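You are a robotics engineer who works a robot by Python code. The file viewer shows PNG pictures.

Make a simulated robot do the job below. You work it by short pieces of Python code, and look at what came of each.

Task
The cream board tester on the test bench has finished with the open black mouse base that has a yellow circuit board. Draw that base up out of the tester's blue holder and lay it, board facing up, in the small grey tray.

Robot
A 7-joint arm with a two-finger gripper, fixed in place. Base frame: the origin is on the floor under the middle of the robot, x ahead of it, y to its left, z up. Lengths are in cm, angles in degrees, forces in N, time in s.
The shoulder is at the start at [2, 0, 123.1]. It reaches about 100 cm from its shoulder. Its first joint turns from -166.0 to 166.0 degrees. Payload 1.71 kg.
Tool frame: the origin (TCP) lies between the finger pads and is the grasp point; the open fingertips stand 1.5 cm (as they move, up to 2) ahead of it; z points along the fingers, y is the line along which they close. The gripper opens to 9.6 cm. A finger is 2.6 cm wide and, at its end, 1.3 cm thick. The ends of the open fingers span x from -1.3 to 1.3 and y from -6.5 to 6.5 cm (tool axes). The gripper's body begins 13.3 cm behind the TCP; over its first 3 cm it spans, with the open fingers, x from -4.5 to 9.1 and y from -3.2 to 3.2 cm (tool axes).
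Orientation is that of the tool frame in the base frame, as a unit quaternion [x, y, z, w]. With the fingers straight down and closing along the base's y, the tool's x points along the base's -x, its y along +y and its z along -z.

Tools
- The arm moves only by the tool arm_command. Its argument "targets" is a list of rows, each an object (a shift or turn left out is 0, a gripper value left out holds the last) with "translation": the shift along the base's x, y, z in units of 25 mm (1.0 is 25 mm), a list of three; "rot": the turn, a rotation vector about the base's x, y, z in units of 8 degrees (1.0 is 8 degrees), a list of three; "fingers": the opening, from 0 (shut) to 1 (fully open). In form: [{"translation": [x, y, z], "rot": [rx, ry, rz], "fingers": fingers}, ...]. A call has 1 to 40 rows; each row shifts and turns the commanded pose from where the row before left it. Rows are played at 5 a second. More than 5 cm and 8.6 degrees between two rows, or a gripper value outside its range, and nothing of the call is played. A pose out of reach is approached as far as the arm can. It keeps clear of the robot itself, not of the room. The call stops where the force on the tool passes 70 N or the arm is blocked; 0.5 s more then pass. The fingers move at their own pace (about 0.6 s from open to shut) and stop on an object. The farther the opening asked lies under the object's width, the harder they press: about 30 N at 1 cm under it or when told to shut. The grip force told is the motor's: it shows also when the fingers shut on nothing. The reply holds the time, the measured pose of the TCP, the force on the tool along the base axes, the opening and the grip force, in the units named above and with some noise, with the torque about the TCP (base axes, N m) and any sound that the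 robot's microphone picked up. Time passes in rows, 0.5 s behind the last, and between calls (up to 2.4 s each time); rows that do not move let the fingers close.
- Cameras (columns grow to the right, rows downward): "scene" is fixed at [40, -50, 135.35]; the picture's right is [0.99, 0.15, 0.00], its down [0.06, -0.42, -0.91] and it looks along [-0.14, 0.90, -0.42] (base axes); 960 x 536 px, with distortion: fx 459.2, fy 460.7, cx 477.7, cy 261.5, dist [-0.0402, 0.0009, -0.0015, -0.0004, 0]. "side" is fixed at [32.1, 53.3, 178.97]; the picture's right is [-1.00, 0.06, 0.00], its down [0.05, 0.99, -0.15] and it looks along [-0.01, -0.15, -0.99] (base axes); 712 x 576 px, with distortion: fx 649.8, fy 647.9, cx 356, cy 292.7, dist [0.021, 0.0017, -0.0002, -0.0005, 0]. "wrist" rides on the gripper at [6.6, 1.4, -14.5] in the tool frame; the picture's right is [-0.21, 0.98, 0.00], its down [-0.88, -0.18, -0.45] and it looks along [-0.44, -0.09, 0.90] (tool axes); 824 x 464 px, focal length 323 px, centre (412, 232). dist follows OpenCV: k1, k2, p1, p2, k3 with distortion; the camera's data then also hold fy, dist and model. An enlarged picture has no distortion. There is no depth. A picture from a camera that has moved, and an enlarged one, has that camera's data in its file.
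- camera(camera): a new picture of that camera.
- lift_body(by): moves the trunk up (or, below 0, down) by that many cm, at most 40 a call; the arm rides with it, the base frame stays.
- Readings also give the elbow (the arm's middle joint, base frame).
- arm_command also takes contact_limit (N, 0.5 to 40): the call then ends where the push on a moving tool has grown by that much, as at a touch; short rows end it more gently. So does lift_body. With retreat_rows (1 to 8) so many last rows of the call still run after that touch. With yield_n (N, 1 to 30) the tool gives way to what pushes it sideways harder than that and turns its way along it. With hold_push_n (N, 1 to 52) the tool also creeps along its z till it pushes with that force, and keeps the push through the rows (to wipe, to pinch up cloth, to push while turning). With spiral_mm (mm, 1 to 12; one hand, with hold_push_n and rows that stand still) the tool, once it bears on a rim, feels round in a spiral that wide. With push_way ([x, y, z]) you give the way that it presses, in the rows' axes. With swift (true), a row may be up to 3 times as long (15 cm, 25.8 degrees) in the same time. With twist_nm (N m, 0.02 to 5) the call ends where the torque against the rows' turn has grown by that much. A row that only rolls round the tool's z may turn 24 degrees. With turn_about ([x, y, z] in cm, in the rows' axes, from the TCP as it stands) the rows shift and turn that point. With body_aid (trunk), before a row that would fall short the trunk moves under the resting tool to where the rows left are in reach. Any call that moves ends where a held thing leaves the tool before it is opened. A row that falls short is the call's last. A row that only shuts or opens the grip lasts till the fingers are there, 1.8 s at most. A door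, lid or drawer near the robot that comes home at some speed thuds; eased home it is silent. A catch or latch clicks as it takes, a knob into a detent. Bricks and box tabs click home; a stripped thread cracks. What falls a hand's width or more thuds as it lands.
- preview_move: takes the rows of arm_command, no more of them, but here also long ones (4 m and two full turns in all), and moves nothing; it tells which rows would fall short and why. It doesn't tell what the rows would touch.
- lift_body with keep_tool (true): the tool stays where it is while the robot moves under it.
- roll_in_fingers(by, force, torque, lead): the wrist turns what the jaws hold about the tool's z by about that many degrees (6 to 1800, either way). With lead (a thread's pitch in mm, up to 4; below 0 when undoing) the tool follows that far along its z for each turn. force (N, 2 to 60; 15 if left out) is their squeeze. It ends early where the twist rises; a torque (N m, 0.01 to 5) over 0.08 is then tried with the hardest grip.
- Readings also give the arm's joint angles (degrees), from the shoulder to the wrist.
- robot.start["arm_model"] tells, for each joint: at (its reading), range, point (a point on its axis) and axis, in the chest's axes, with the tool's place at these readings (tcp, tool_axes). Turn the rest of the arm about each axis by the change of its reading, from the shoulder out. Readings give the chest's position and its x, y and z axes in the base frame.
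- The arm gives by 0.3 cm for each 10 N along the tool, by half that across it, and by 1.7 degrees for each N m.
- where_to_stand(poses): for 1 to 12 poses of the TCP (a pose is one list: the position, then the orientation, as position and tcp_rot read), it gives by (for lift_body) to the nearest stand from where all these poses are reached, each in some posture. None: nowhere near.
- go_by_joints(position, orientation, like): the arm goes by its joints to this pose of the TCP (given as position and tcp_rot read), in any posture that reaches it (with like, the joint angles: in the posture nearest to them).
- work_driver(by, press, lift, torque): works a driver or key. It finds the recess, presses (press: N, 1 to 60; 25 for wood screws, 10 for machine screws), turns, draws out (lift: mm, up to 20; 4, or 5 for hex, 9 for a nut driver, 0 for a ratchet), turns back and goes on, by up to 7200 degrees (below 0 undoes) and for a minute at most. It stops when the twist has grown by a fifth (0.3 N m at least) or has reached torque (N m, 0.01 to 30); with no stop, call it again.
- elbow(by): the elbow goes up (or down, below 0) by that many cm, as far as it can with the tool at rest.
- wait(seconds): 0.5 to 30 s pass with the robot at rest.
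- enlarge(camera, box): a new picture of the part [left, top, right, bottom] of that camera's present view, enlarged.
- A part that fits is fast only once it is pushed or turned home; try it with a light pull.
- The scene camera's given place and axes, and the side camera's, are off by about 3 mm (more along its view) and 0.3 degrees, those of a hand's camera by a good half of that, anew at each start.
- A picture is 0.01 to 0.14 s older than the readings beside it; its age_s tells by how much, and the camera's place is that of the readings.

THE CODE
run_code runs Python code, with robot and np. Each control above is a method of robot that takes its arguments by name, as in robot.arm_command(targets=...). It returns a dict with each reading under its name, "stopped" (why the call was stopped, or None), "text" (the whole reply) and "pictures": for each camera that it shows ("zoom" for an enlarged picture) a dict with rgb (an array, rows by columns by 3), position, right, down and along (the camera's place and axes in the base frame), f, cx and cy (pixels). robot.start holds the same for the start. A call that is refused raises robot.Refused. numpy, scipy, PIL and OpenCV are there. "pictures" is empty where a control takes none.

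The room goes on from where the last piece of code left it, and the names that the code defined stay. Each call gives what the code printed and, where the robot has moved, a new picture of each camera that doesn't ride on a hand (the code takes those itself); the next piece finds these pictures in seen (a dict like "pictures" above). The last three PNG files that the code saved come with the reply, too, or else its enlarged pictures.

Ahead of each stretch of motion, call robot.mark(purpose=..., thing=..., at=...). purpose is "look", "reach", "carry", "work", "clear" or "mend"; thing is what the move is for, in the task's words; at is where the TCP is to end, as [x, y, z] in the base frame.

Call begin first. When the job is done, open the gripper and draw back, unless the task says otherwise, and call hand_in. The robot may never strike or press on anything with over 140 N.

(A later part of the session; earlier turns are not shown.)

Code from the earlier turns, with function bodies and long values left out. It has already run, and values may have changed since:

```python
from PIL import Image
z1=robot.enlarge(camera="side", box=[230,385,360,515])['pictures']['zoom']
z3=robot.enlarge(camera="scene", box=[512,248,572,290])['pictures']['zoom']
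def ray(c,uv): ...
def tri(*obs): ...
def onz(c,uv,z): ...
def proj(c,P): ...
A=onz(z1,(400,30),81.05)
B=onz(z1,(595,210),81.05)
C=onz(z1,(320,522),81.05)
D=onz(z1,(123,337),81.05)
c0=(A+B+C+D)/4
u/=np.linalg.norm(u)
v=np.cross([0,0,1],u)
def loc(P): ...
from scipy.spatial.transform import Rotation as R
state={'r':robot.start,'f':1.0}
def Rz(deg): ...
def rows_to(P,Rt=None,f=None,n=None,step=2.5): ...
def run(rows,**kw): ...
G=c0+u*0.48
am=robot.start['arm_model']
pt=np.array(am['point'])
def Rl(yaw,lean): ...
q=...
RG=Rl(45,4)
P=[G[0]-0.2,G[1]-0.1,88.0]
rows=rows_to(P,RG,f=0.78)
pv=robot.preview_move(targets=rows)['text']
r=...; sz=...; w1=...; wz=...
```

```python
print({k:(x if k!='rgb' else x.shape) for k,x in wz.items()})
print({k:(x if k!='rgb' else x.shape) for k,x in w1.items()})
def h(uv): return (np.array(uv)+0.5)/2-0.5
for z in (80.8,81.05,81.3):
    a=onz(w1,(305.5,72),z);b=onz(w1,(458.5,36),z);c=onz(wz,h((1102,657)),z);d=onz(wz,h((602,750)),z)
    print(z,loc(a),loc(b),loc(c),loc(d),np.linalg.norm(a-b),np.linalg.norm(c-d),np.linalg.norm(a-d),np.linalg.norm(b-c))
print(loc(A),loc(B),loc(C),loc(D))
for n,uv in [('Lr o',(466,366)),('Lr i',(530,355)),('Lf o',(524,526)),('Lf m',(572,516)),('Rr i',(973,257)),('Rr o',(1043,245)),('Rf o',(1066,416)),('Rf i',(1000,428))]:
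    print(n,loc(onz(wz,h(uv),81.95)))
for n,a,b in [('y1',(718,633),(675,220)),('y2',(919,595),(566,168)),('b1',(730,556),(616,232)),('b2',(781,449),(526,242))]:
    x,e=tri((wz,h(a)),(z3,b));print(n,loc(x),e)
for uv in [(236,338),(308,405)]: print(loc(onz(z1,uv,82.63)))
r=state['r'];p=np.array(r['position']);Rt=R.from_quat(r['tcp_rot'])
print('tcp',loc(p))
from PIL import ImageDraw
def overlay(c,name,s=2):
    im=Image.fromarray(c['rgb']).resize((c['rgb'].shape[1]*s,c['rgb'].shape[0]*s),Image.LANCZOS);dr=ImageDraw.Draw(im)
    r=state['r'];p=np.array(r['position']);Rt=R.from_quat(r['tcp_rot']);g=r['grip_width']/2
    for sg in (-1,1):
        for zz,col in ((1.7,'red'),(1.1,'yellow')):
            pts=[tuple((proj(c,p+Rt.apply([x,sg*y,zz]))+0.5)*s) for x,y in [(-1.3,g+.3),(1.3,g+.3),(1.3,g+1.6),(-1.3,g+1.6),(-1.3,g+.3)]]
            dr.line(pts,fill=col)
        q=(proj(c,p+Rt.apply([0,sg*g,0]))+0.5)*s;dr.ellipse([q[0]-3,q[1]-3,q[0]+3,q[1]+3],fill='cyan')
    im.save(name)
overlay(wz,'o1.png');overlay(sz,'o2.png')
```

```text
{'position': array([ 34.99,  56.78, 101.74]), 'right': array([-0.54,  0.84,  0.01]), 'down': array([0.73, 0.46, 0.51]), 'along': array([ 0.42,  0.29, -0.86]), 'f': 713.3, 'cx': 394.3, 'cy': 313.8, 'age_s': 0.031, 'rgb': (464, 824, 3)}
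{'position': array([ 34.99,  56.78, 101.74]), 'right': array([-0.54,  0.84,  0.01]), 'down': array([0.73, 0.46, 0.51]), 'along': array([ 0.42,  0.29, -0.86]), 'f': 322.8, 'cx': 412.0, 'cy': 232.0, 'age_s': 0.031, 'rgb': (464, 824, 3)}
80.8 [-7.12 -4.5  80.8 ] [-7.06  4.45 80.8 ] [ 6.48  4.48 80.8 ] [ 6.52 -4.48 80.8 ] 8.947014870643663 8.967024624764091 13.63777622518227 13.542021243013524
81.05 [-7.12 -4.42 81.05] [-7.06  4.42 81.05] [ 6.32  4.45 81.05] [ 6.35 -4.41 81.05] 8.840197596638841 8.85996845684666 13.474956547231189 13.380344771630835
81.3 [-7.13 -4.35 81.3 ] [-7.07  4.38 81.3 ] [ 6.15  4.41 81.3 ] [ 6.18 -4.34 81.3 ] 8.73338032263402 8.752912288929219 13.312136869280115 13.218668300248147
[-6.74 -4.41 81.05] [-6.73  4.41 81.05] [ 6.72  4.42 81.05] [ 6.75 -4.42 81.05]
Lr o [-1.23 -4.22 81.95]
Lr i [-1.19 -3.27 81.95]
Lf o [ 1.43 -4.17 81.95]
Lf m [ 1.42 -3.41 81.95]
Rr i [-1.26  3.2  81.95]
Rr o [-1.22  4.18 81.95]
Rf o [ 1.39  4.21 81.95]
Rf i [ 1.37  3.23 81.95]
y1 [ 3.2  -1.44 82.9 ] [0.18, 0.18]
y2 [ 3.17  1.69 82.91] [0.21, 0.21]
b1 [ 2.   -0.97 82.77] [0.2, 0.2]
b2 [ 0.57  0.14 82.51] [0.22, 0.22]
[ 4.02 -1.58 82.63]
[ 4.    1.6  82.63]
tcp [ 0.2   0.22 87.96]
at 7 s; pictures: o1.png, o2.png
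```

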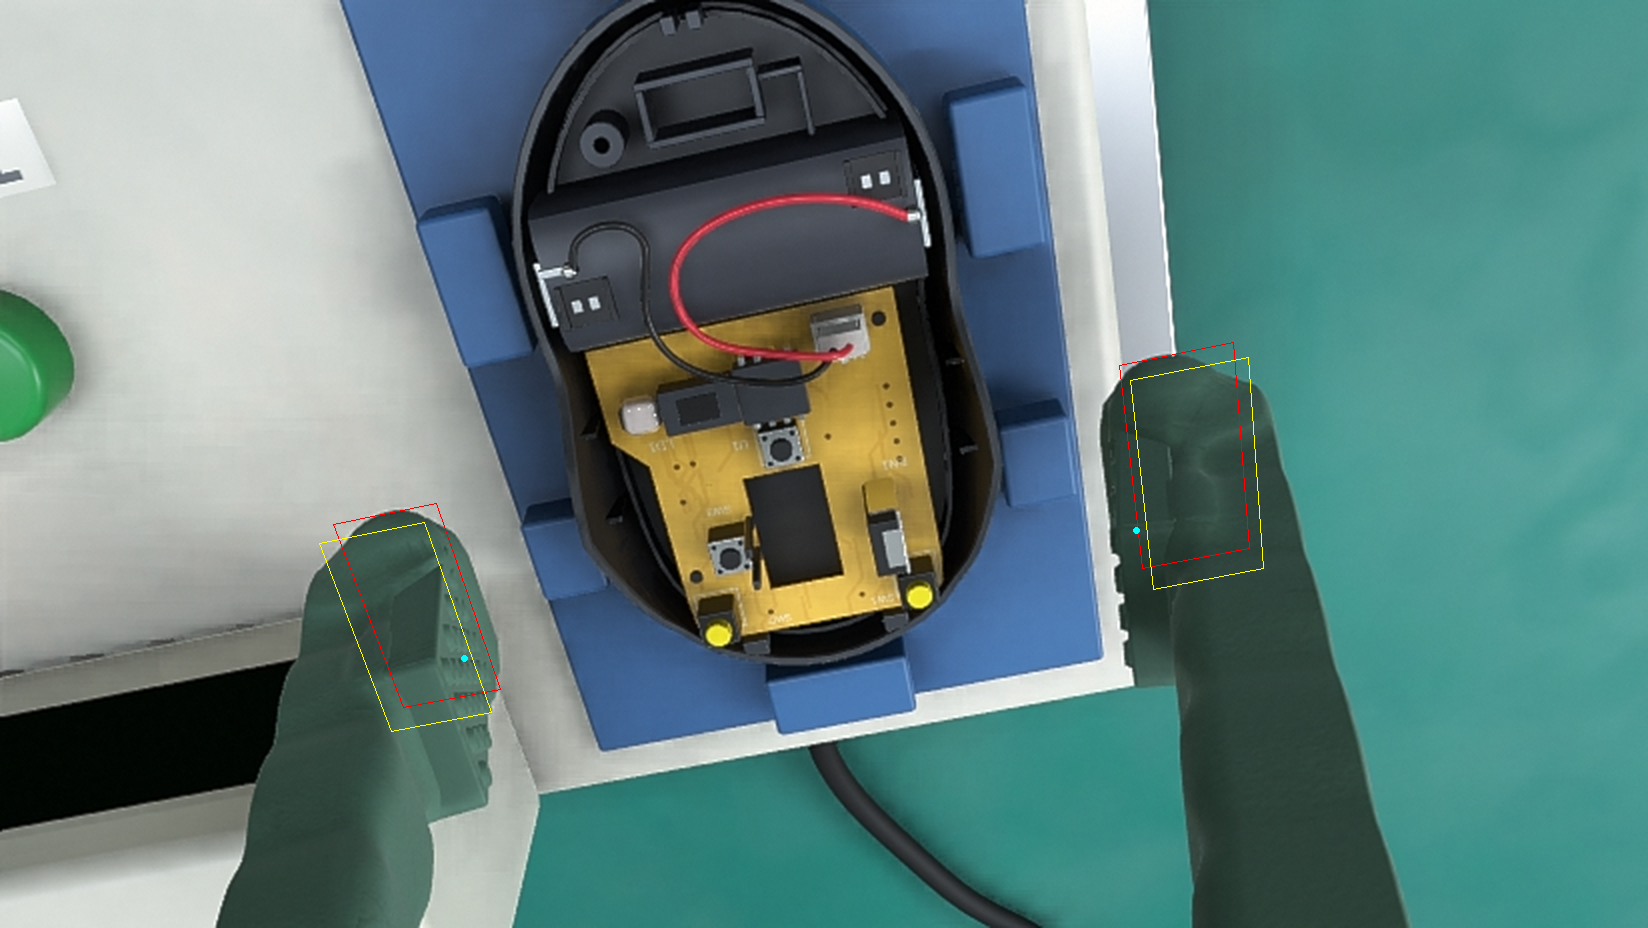

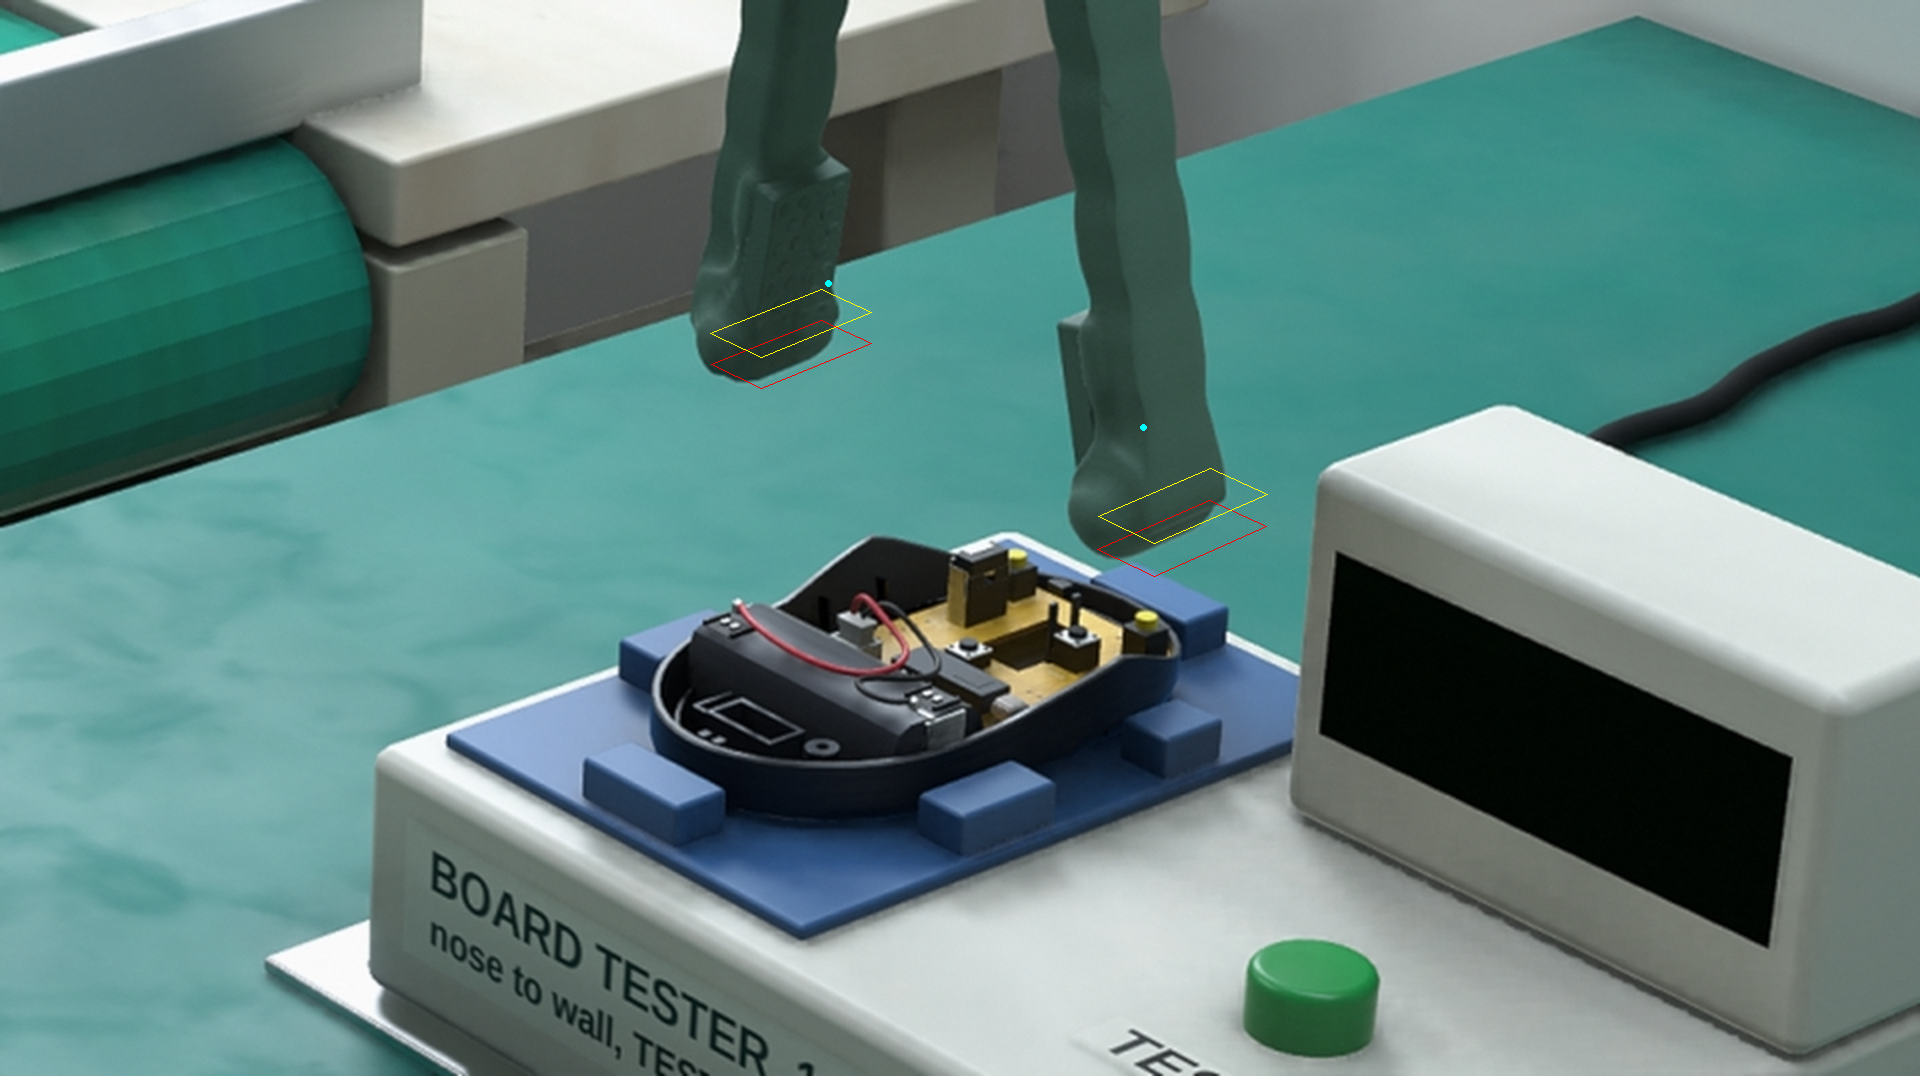

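```python
def W(a,b,z):
    p=c0+u*a+v*b;return [float(p[0]),float(p[1]),float(z)]
robot.mark(purpose="reach",thing="open black mouse base with the yellow circuit board",at=W(0.05,0,83.2))
r=run(rows_to(W(0.05,0.0,84.0),RG,n=6),contact_limit=5)
wz2=robot.enlarge(camera="wrist", box=[280,130,550,280])['pictures']['zoom']
Image.fromarray(wz2['rgb']).resize((1648,928),Image.LANCZOS).save('wz.png')
sz2=robot.enlarge(camera="scene", box=[512,245,572,287])['pictures']['zoom']
Image.fromarray(sz2['rgb']).resize((1920,1076),Image.LANCZOS).save('sz.png')
print(loc(np.array(r['position'])))
```

```text
time_s: 8.9
position: [41.49, 60.86, 83.8]
tcp_rot: [-0.383, 0.923, 0.013, 0.032]
contact_force: [-0.1, 0.2, 0.3]
moment: [-0.04, 0.0, -0.01]
grip_width: 7.6
grip_force: 0.1
joint angles: [-50.0, 68.2, 21.5, 52.9, -25.7, 58.3, 25.7]
elbow: [25.65, 30.6, 122.87]
joints allow a turn about the tool's z of: [170.0, -210.0]
trunk travel left (down, up): [-19.0, 19.5]
chest position: [1.84, 0.12, 111.08]
chest axes: [[0.9999, -0.0001, -0.0167], [0.0001, 1.0, -0.0001], [0.0167, 0.0001, 0.9999]]
[ 0.1  -0.09 83.8 ]
at 9 s; pictures: scene, side, wz.png, sz.png
```

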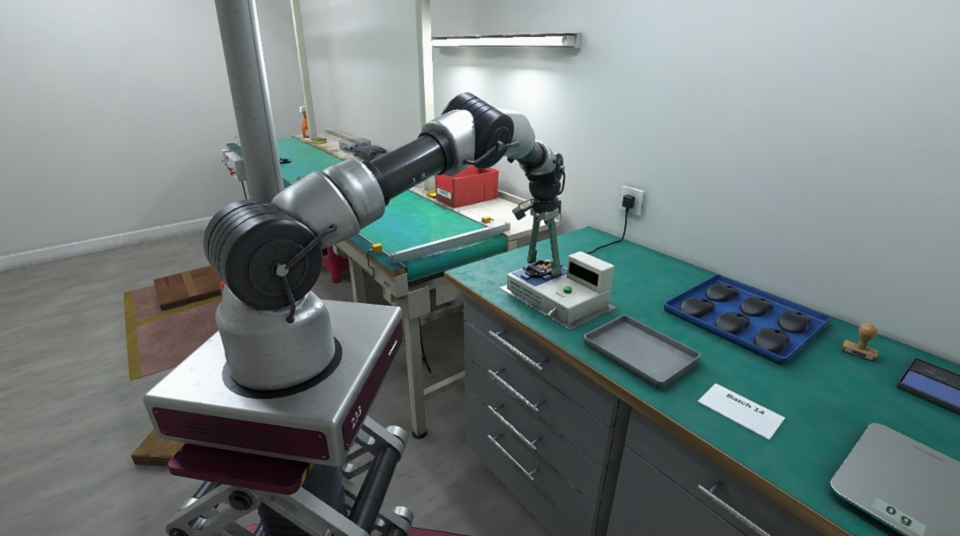

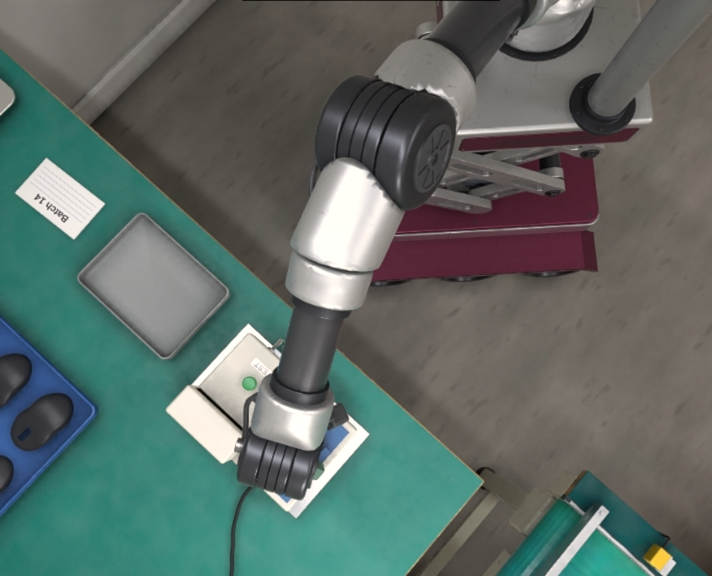

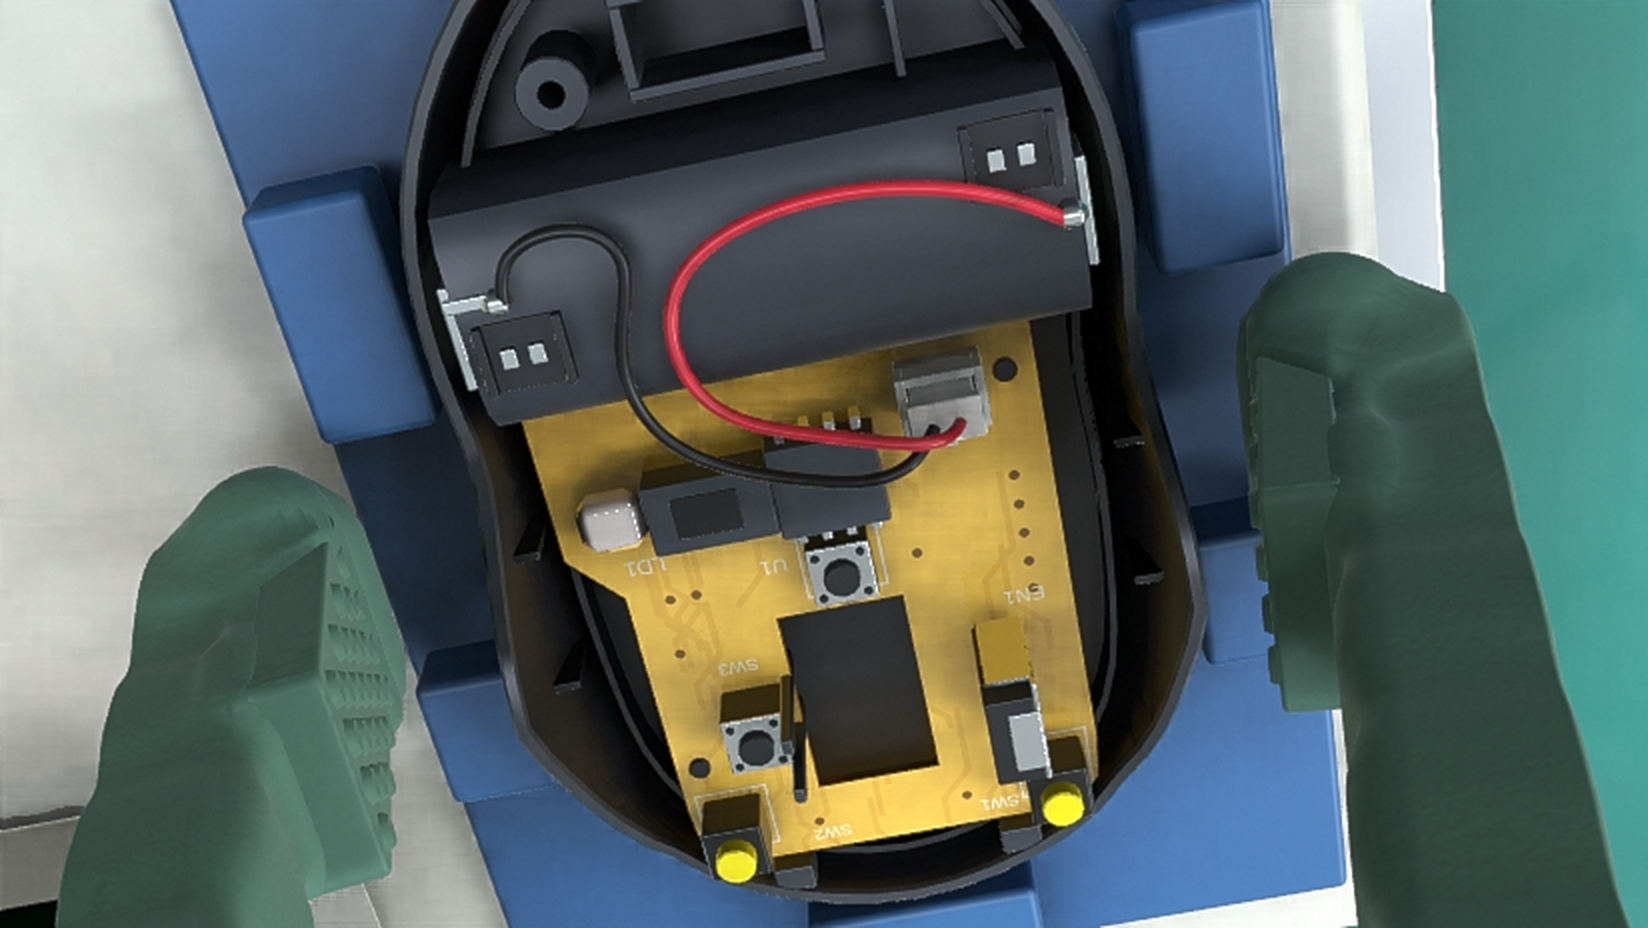

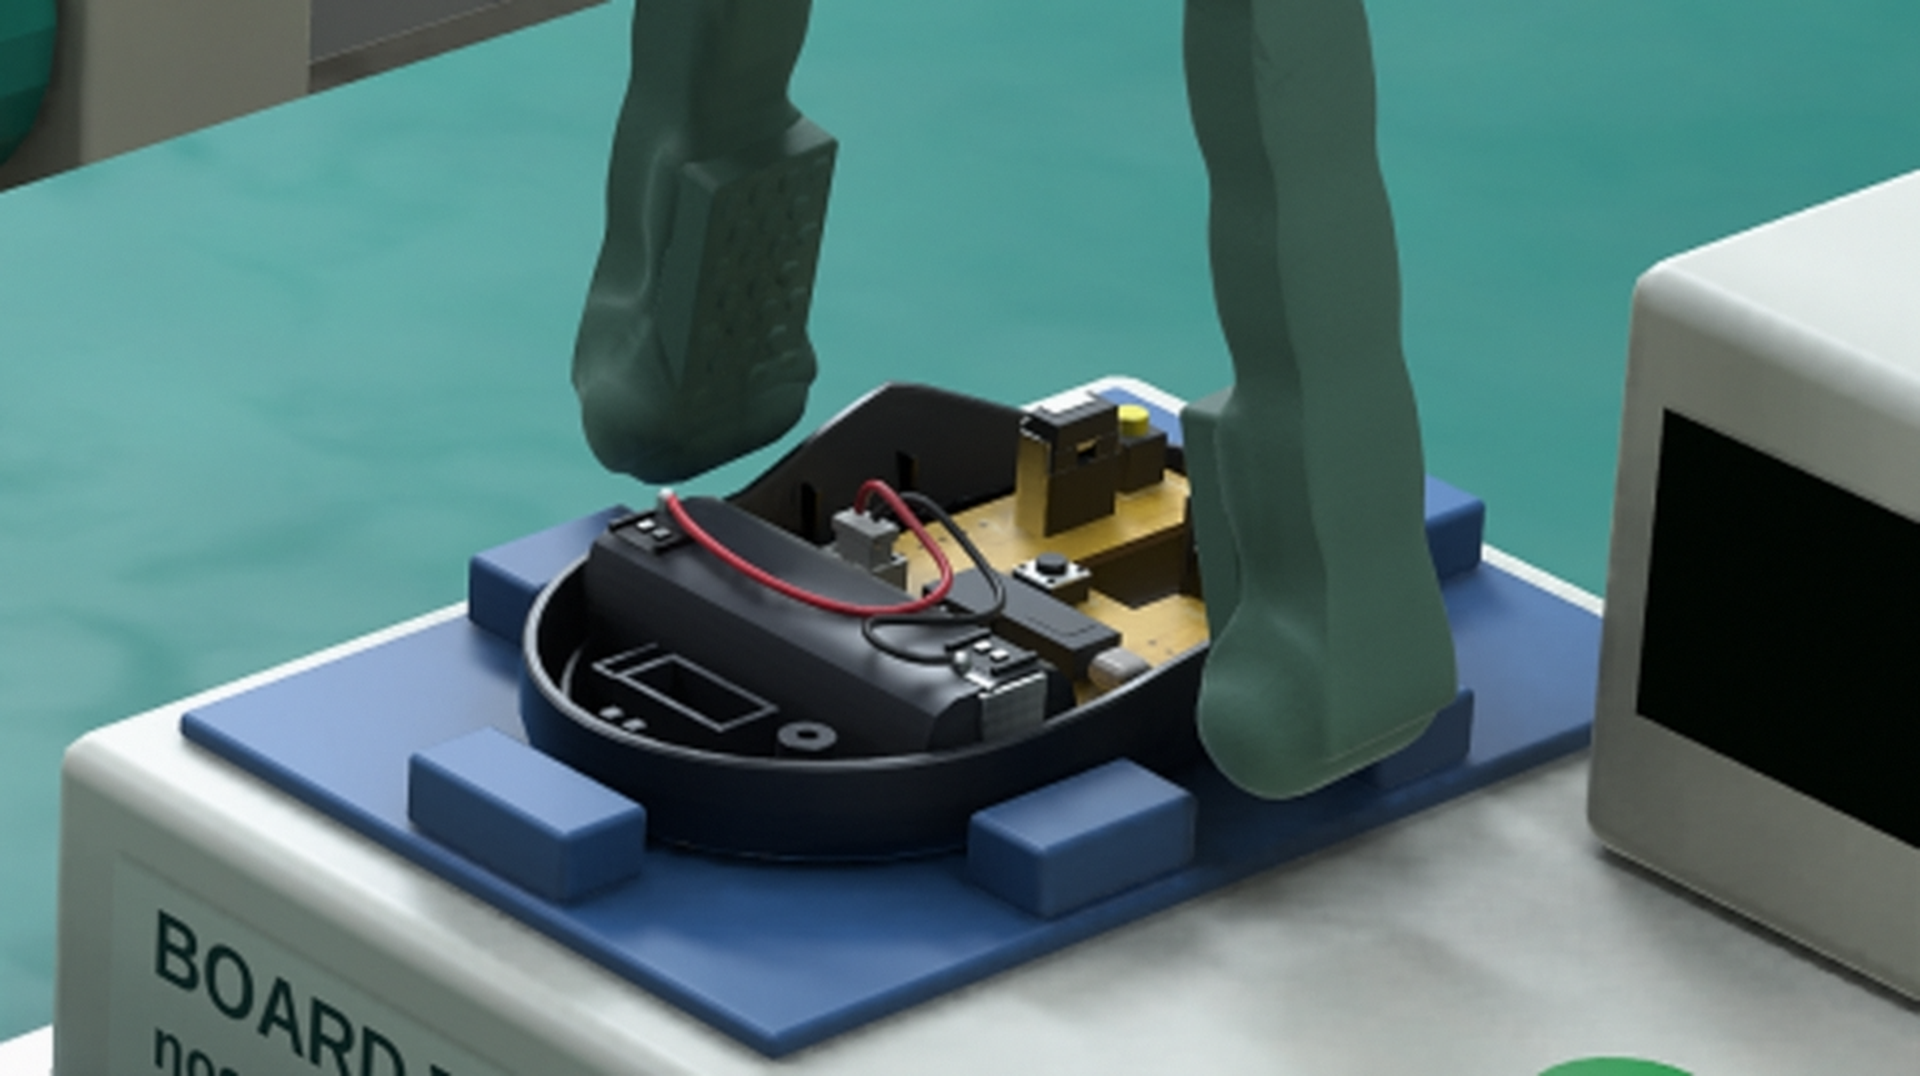

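```python
d=u*0.06+v*0.08+np.array([0,0,-0.62])
r=run([{'translation':list(map(float,d/3/2.5))}]*3,contact_limit=4)
print(r['stopped'],loc(np.array(r['position'])))
if not r['stopped']:
    r=run([{'fingers':0.68},{'fingers':0.55}])
wz3=robot.enlarge(camera="wrist", box=[250,80,580,320])['pictures']['zoom']
Image.fromarray(wz3['rgb']).resize((1648,928),Image.LANCZOS).save('wz.png')
sz3=robot.enlarge(camera="scene", box=[512,245,572,287])['pictures']['zoom']
Image.fromarray(sz3['rgb']).save('sz.png')
```

```text
time_s: 9.8
position: [41.37, 60.97, 83.3]
tcp_rot: [-0.383, 0.923, 0.013, 0.032]
contact_force: [-0.1, -0.3, -0.6]
moment: [0.0, 0.0, 0.0]
grip_width: 7.6
grip_force: 0.0
joint angles: [-50.2, 68.9, 21.4, 52.4, -25.7, 58.1, 25.7]
elbow: [25.5, 31.0, 122.12]
joints allow a turn about the tool's z of: [170.0, -210.0]
trunk travel left (down, up): [-19.0, 19.5]
chest position: [1.84, 0.12, 111.08]
chest axes: [[0.9999, -0.0001, -0.0166], [0.0001, 1.0, -0.0002], [0.0166, 0.0002, 0.9999]]
None [ 0.09  0.07 83.3 ]
time_s: 11.1
position: [41.4, 60.98, 83.32]
tcp_rot: [-0.382, 0.923, 0.015, 0.032]
contact_force: [2.1, 2.5, 1.3]
mean force: [0.8, 1.36, 1.11]
moment: [0.01, -0.06, 0.0]
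grip_width: 6.18
grip_force: 23.9
joint angles: [-49.5, 69.0, 23.2, 52.5, -27.5, 58.4, 26.5]
elbow: [26.13, 30.42, 122.2]
joints allow a turn about the tool's z of: [170.0, -210.0]
trunk travel left (down, up): [-19.0, 19.5]
chest position: [1.82, 0.05, 111.07]
chest axes: [[0.9999, -0.0001, -0.0167], [0.0001, 1.0, -0.0001], [0.0167, 0.0001, 0.9999]]
at 11 s; pictures: scene, side, wz.png, sz.png
```

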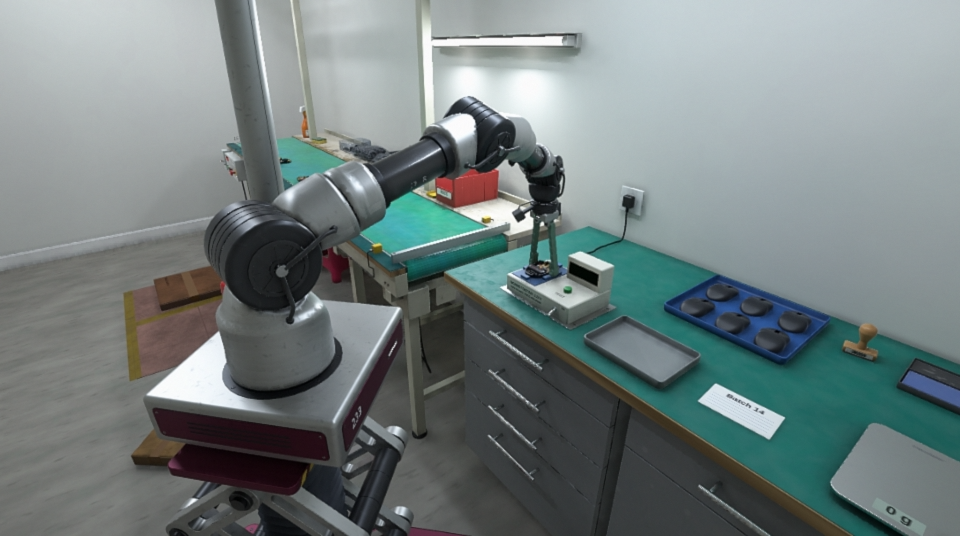

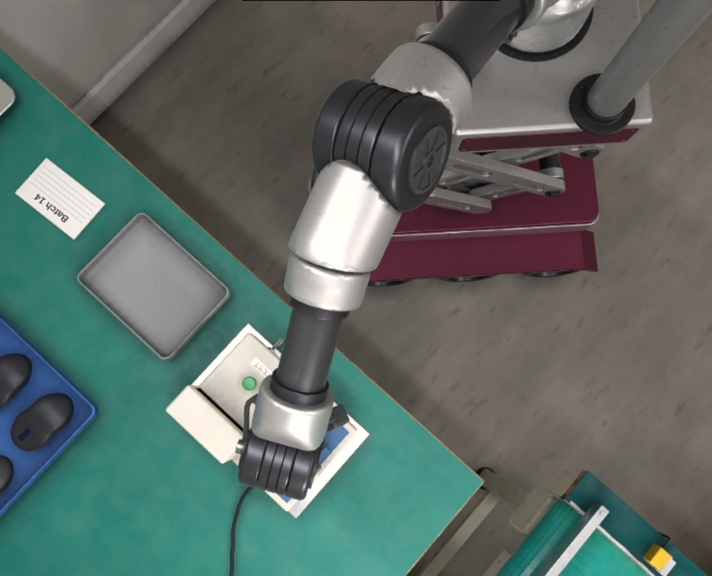

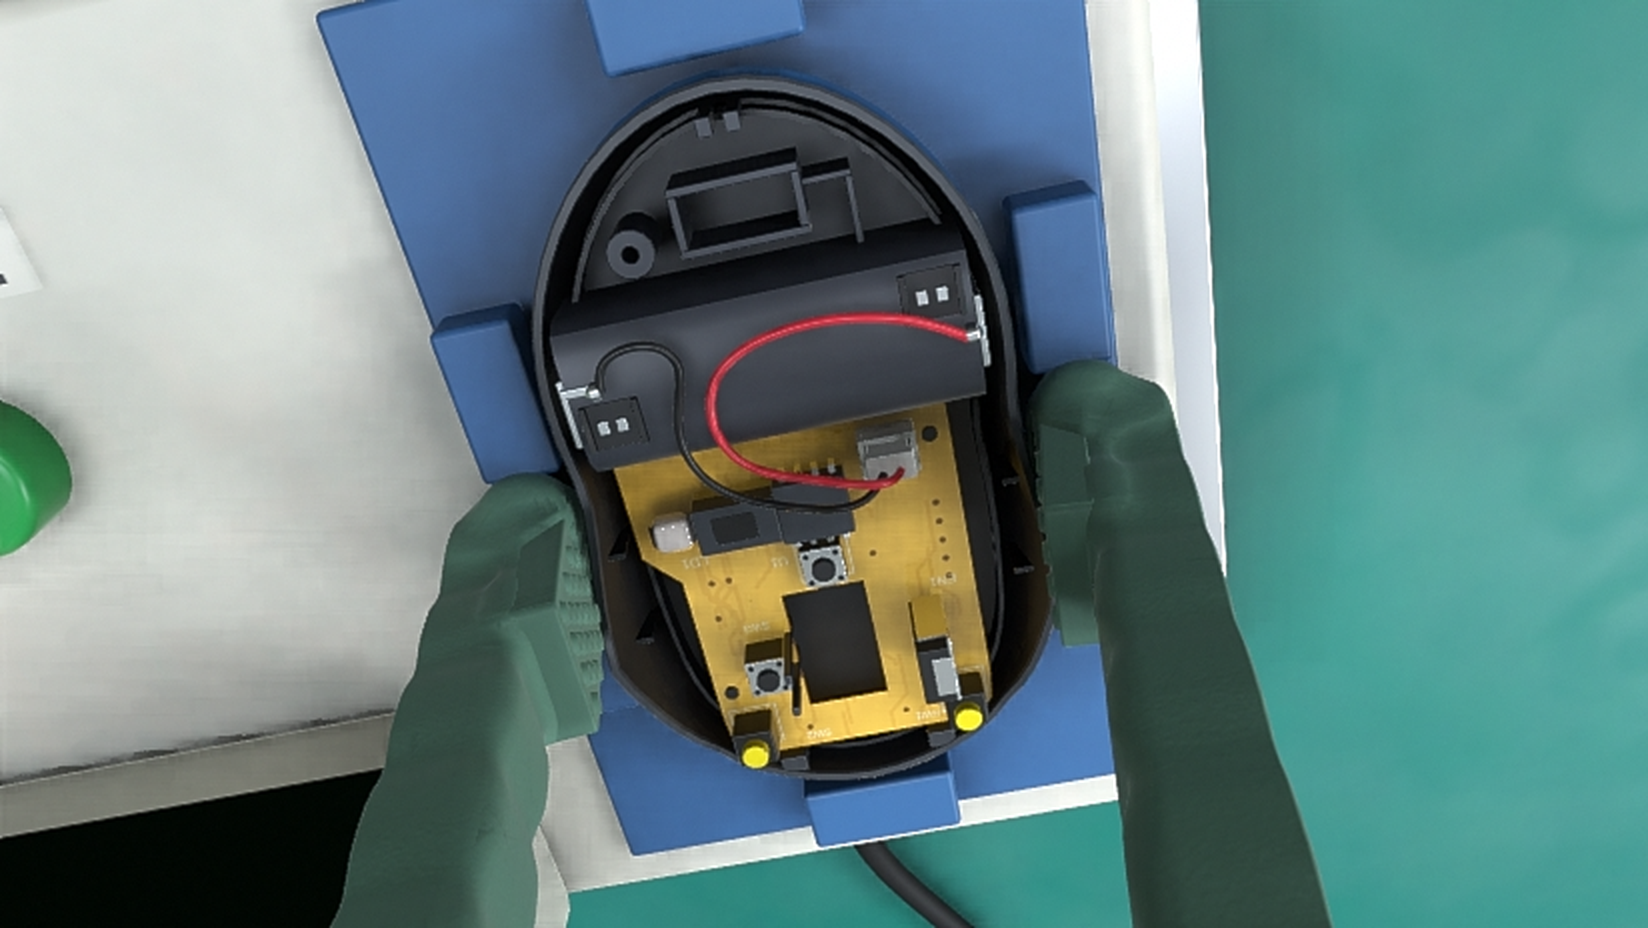

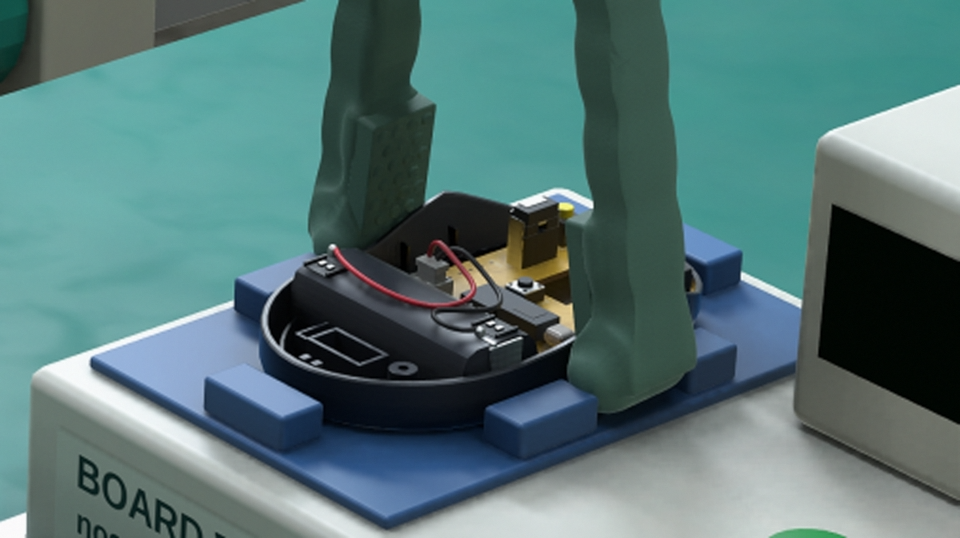

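```python
Pg=np.array(r['position'])
robot.mark(purpose="carry",thing="open black mouse base, up out of the blue holder",at=[float(Pg[0]),float(Pg[1]),float(Pg[2]+3)])
r=run([{'translation':[0,0,dz/2.5]} for dz in (0.2,0.35,0.45,0.5,0.5,0.5,0.5)],contact_limit=20)
print(r['stopped'])
wz4=robot.enlarge(camera="wrist", box=[250,80,580,320])['pictures']['zoom']
Image.fromarray(wz4['rgb']).resize((1648,928),Image.LANCZOS).save('wz.png')
sz4=robot.enlarge(camera="scene", box=[507,238,577,287])['pictures']['zoom']
Image.fromarray(sz4['rgb']).save('sz.png')
```

```text
time_s: 13.0
position: [41.43, 60.99, 86.32]
tcp_rot: [-0.384, 0.923, 0.016, 0.031]
contact_force: [-1.4, -0.1, -0.8]
moment: [0.0, 0.0, -0.05]
grip_width: 6.18
grip_force: 23.4
joint angles: [-49.4, 66.6, 23.6, 52.5, -26.7, 60.9, 26.0]
elbow: [26.04, 29.96, 123.99]
joints allow a turn about the tool's z of: [170.0, -210.0]
trunk travel left (down, up): [-19.0, 19.5]
chest position: [1.82, 0.06, 111.07]
chest axes: [[0.9999, -0.0001, -0.0166], [0.0001, 1.0, -0.0003], [0.0166, 0.0003, 0.9999]]
None
at 13 s; pictures: scene, side, wz.png, sz.png
```

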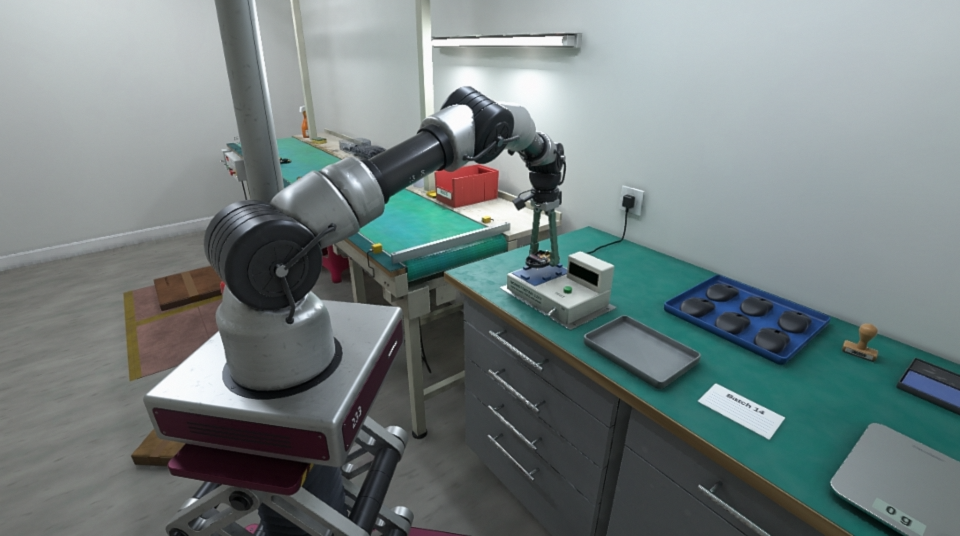

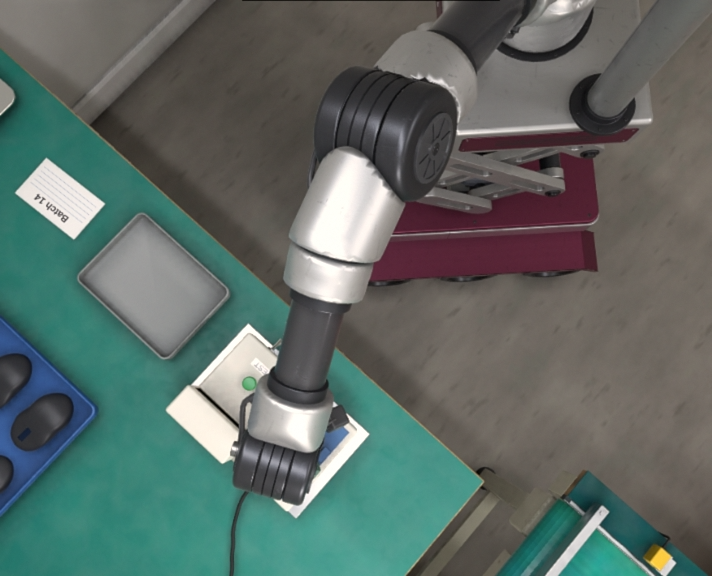

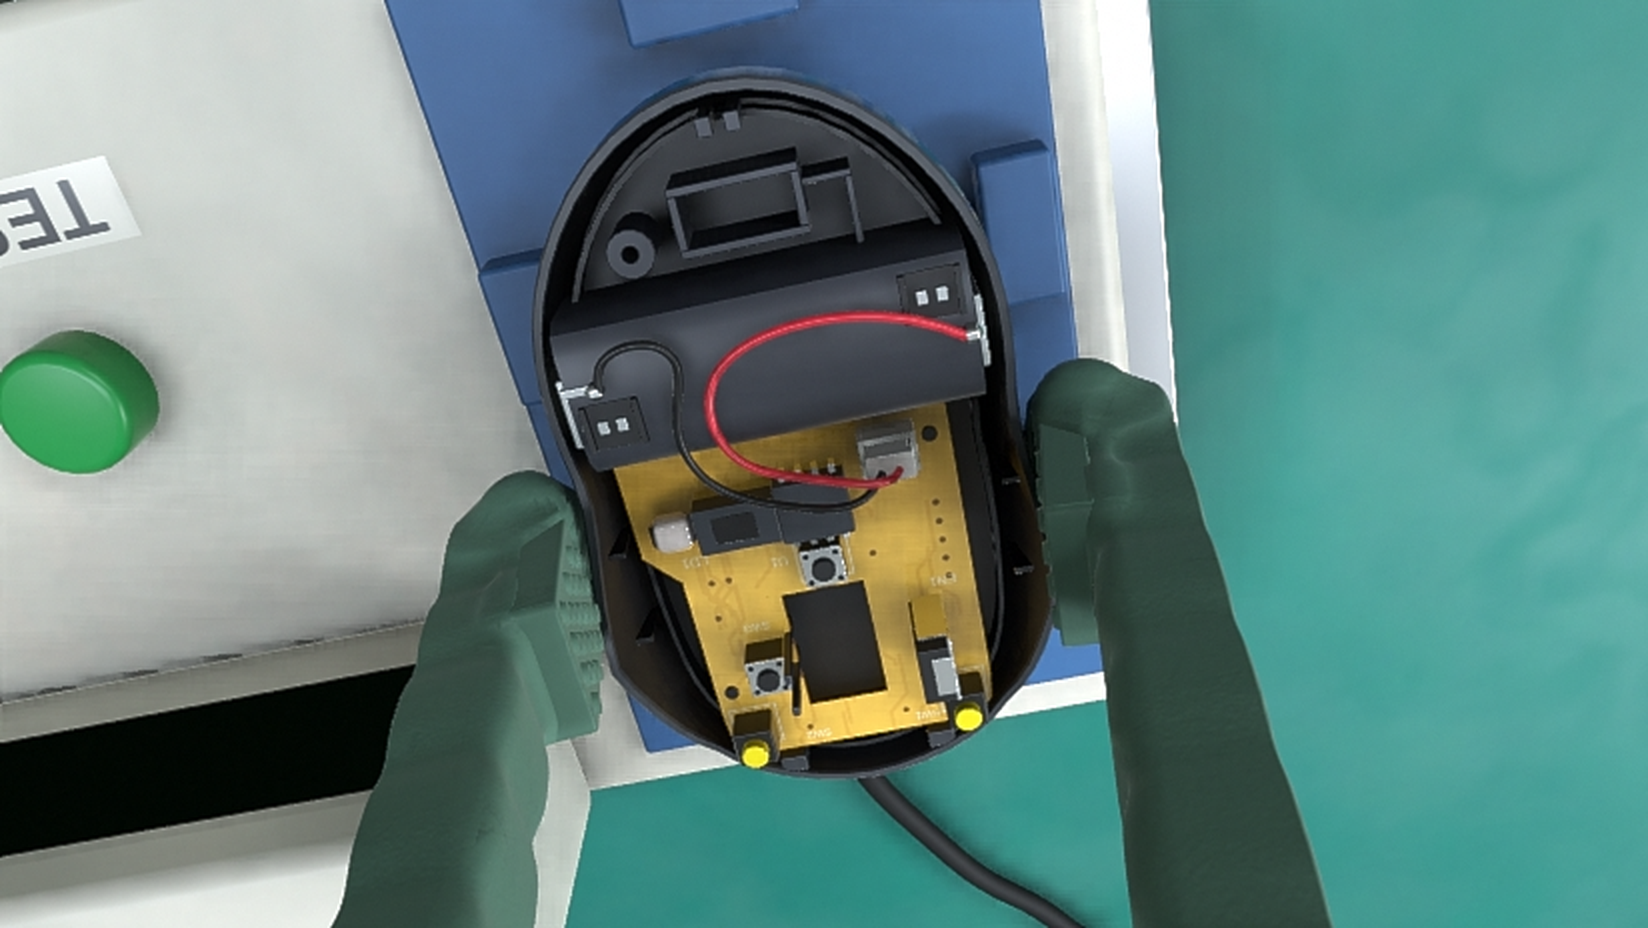

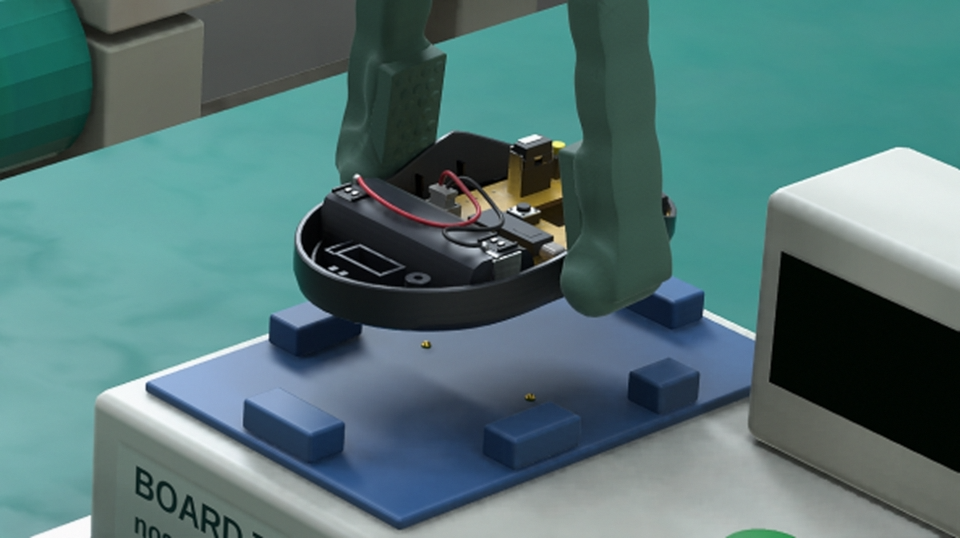

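```python
from scipy.interpolate import PchipInterpolator
def path_rows(pts,n):
    pts=np.array([state['r']['position']]+pts,float)
    t=np.r_[0,np.cumsum(np.linalg.norm(np.diff(pts,axis=0),axis=1))]
    sp=PchipInterpolator(t,pts,axis=0)
    s=(1-np.cos(np.linspace(0,np.pi,n+1)))/2*t[-1]
    return [{'translation':list(map(float,d/2.5))} for d in np.diff(sp(s),axis=0)]
PT=[63.15,35.15,80.3]
print(loc(np.array(PT)))
rows=path_rows([W(0,-0.3,90),W(-1,-3.5,92.7),W(-2,-12,93.5),W(-2.6,-24,92.5),W(-2.7,-32,87.5),W(-2.7,-33.5,83),PT],24)
pv=robot.preview_move(targets=rows)['text'];print(pv)
if 'every row' in pv:
    robot.mark(purpose="carry",thing="open black mouse base, into the small grey tray",at=[63.15,35.15,78.5])
    r=run(rows)
    w5=robot.camera(camera='wrist')['pictures']['wrist']
    Image.fromarray(w5['rgb']).resize((1648,928),Image.LANCZOS).save('wz.png')
    sz5=robot.enlarge(camera="scene", box=[570,305,715,395])['pictures']['zoom']
    Image.fromarray(sz5['rgb']).save('sz.png')
```

```text
[ -2.67 -33.6   80.3 ]
every row is in reach
time_s: 18.2
position: [63.03, 35.02, 80.22]
tcp_rot: [-0.383, 0.923, 0.01, 0.031]
contact_force: [0.2, -0.1, 0.0]
moment: [0.0, -0.01, 0.04]
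grip_width: 6.18
grip_force: 23.2
joint angles: [-19.5, 67.3, 23.2, 62.5, -27.4, 50.6, 0.3]
elbow: [37.77, 14.18, 123.38]
joints allow a turn about the tool's z of: [210.0, -180.0]
trunk travel left (down, up): [-19.0, 19.5]
chest position: [1.83, 0.09, 110.96]
chest axes: [[0.9999, -0.0001, -0.0167], [0.0001, 1.0, -0.0001], [0.0167, 0.0001, 0.9999]]
at 18 s; pictures: scene, side, wz.png, sz.png
```

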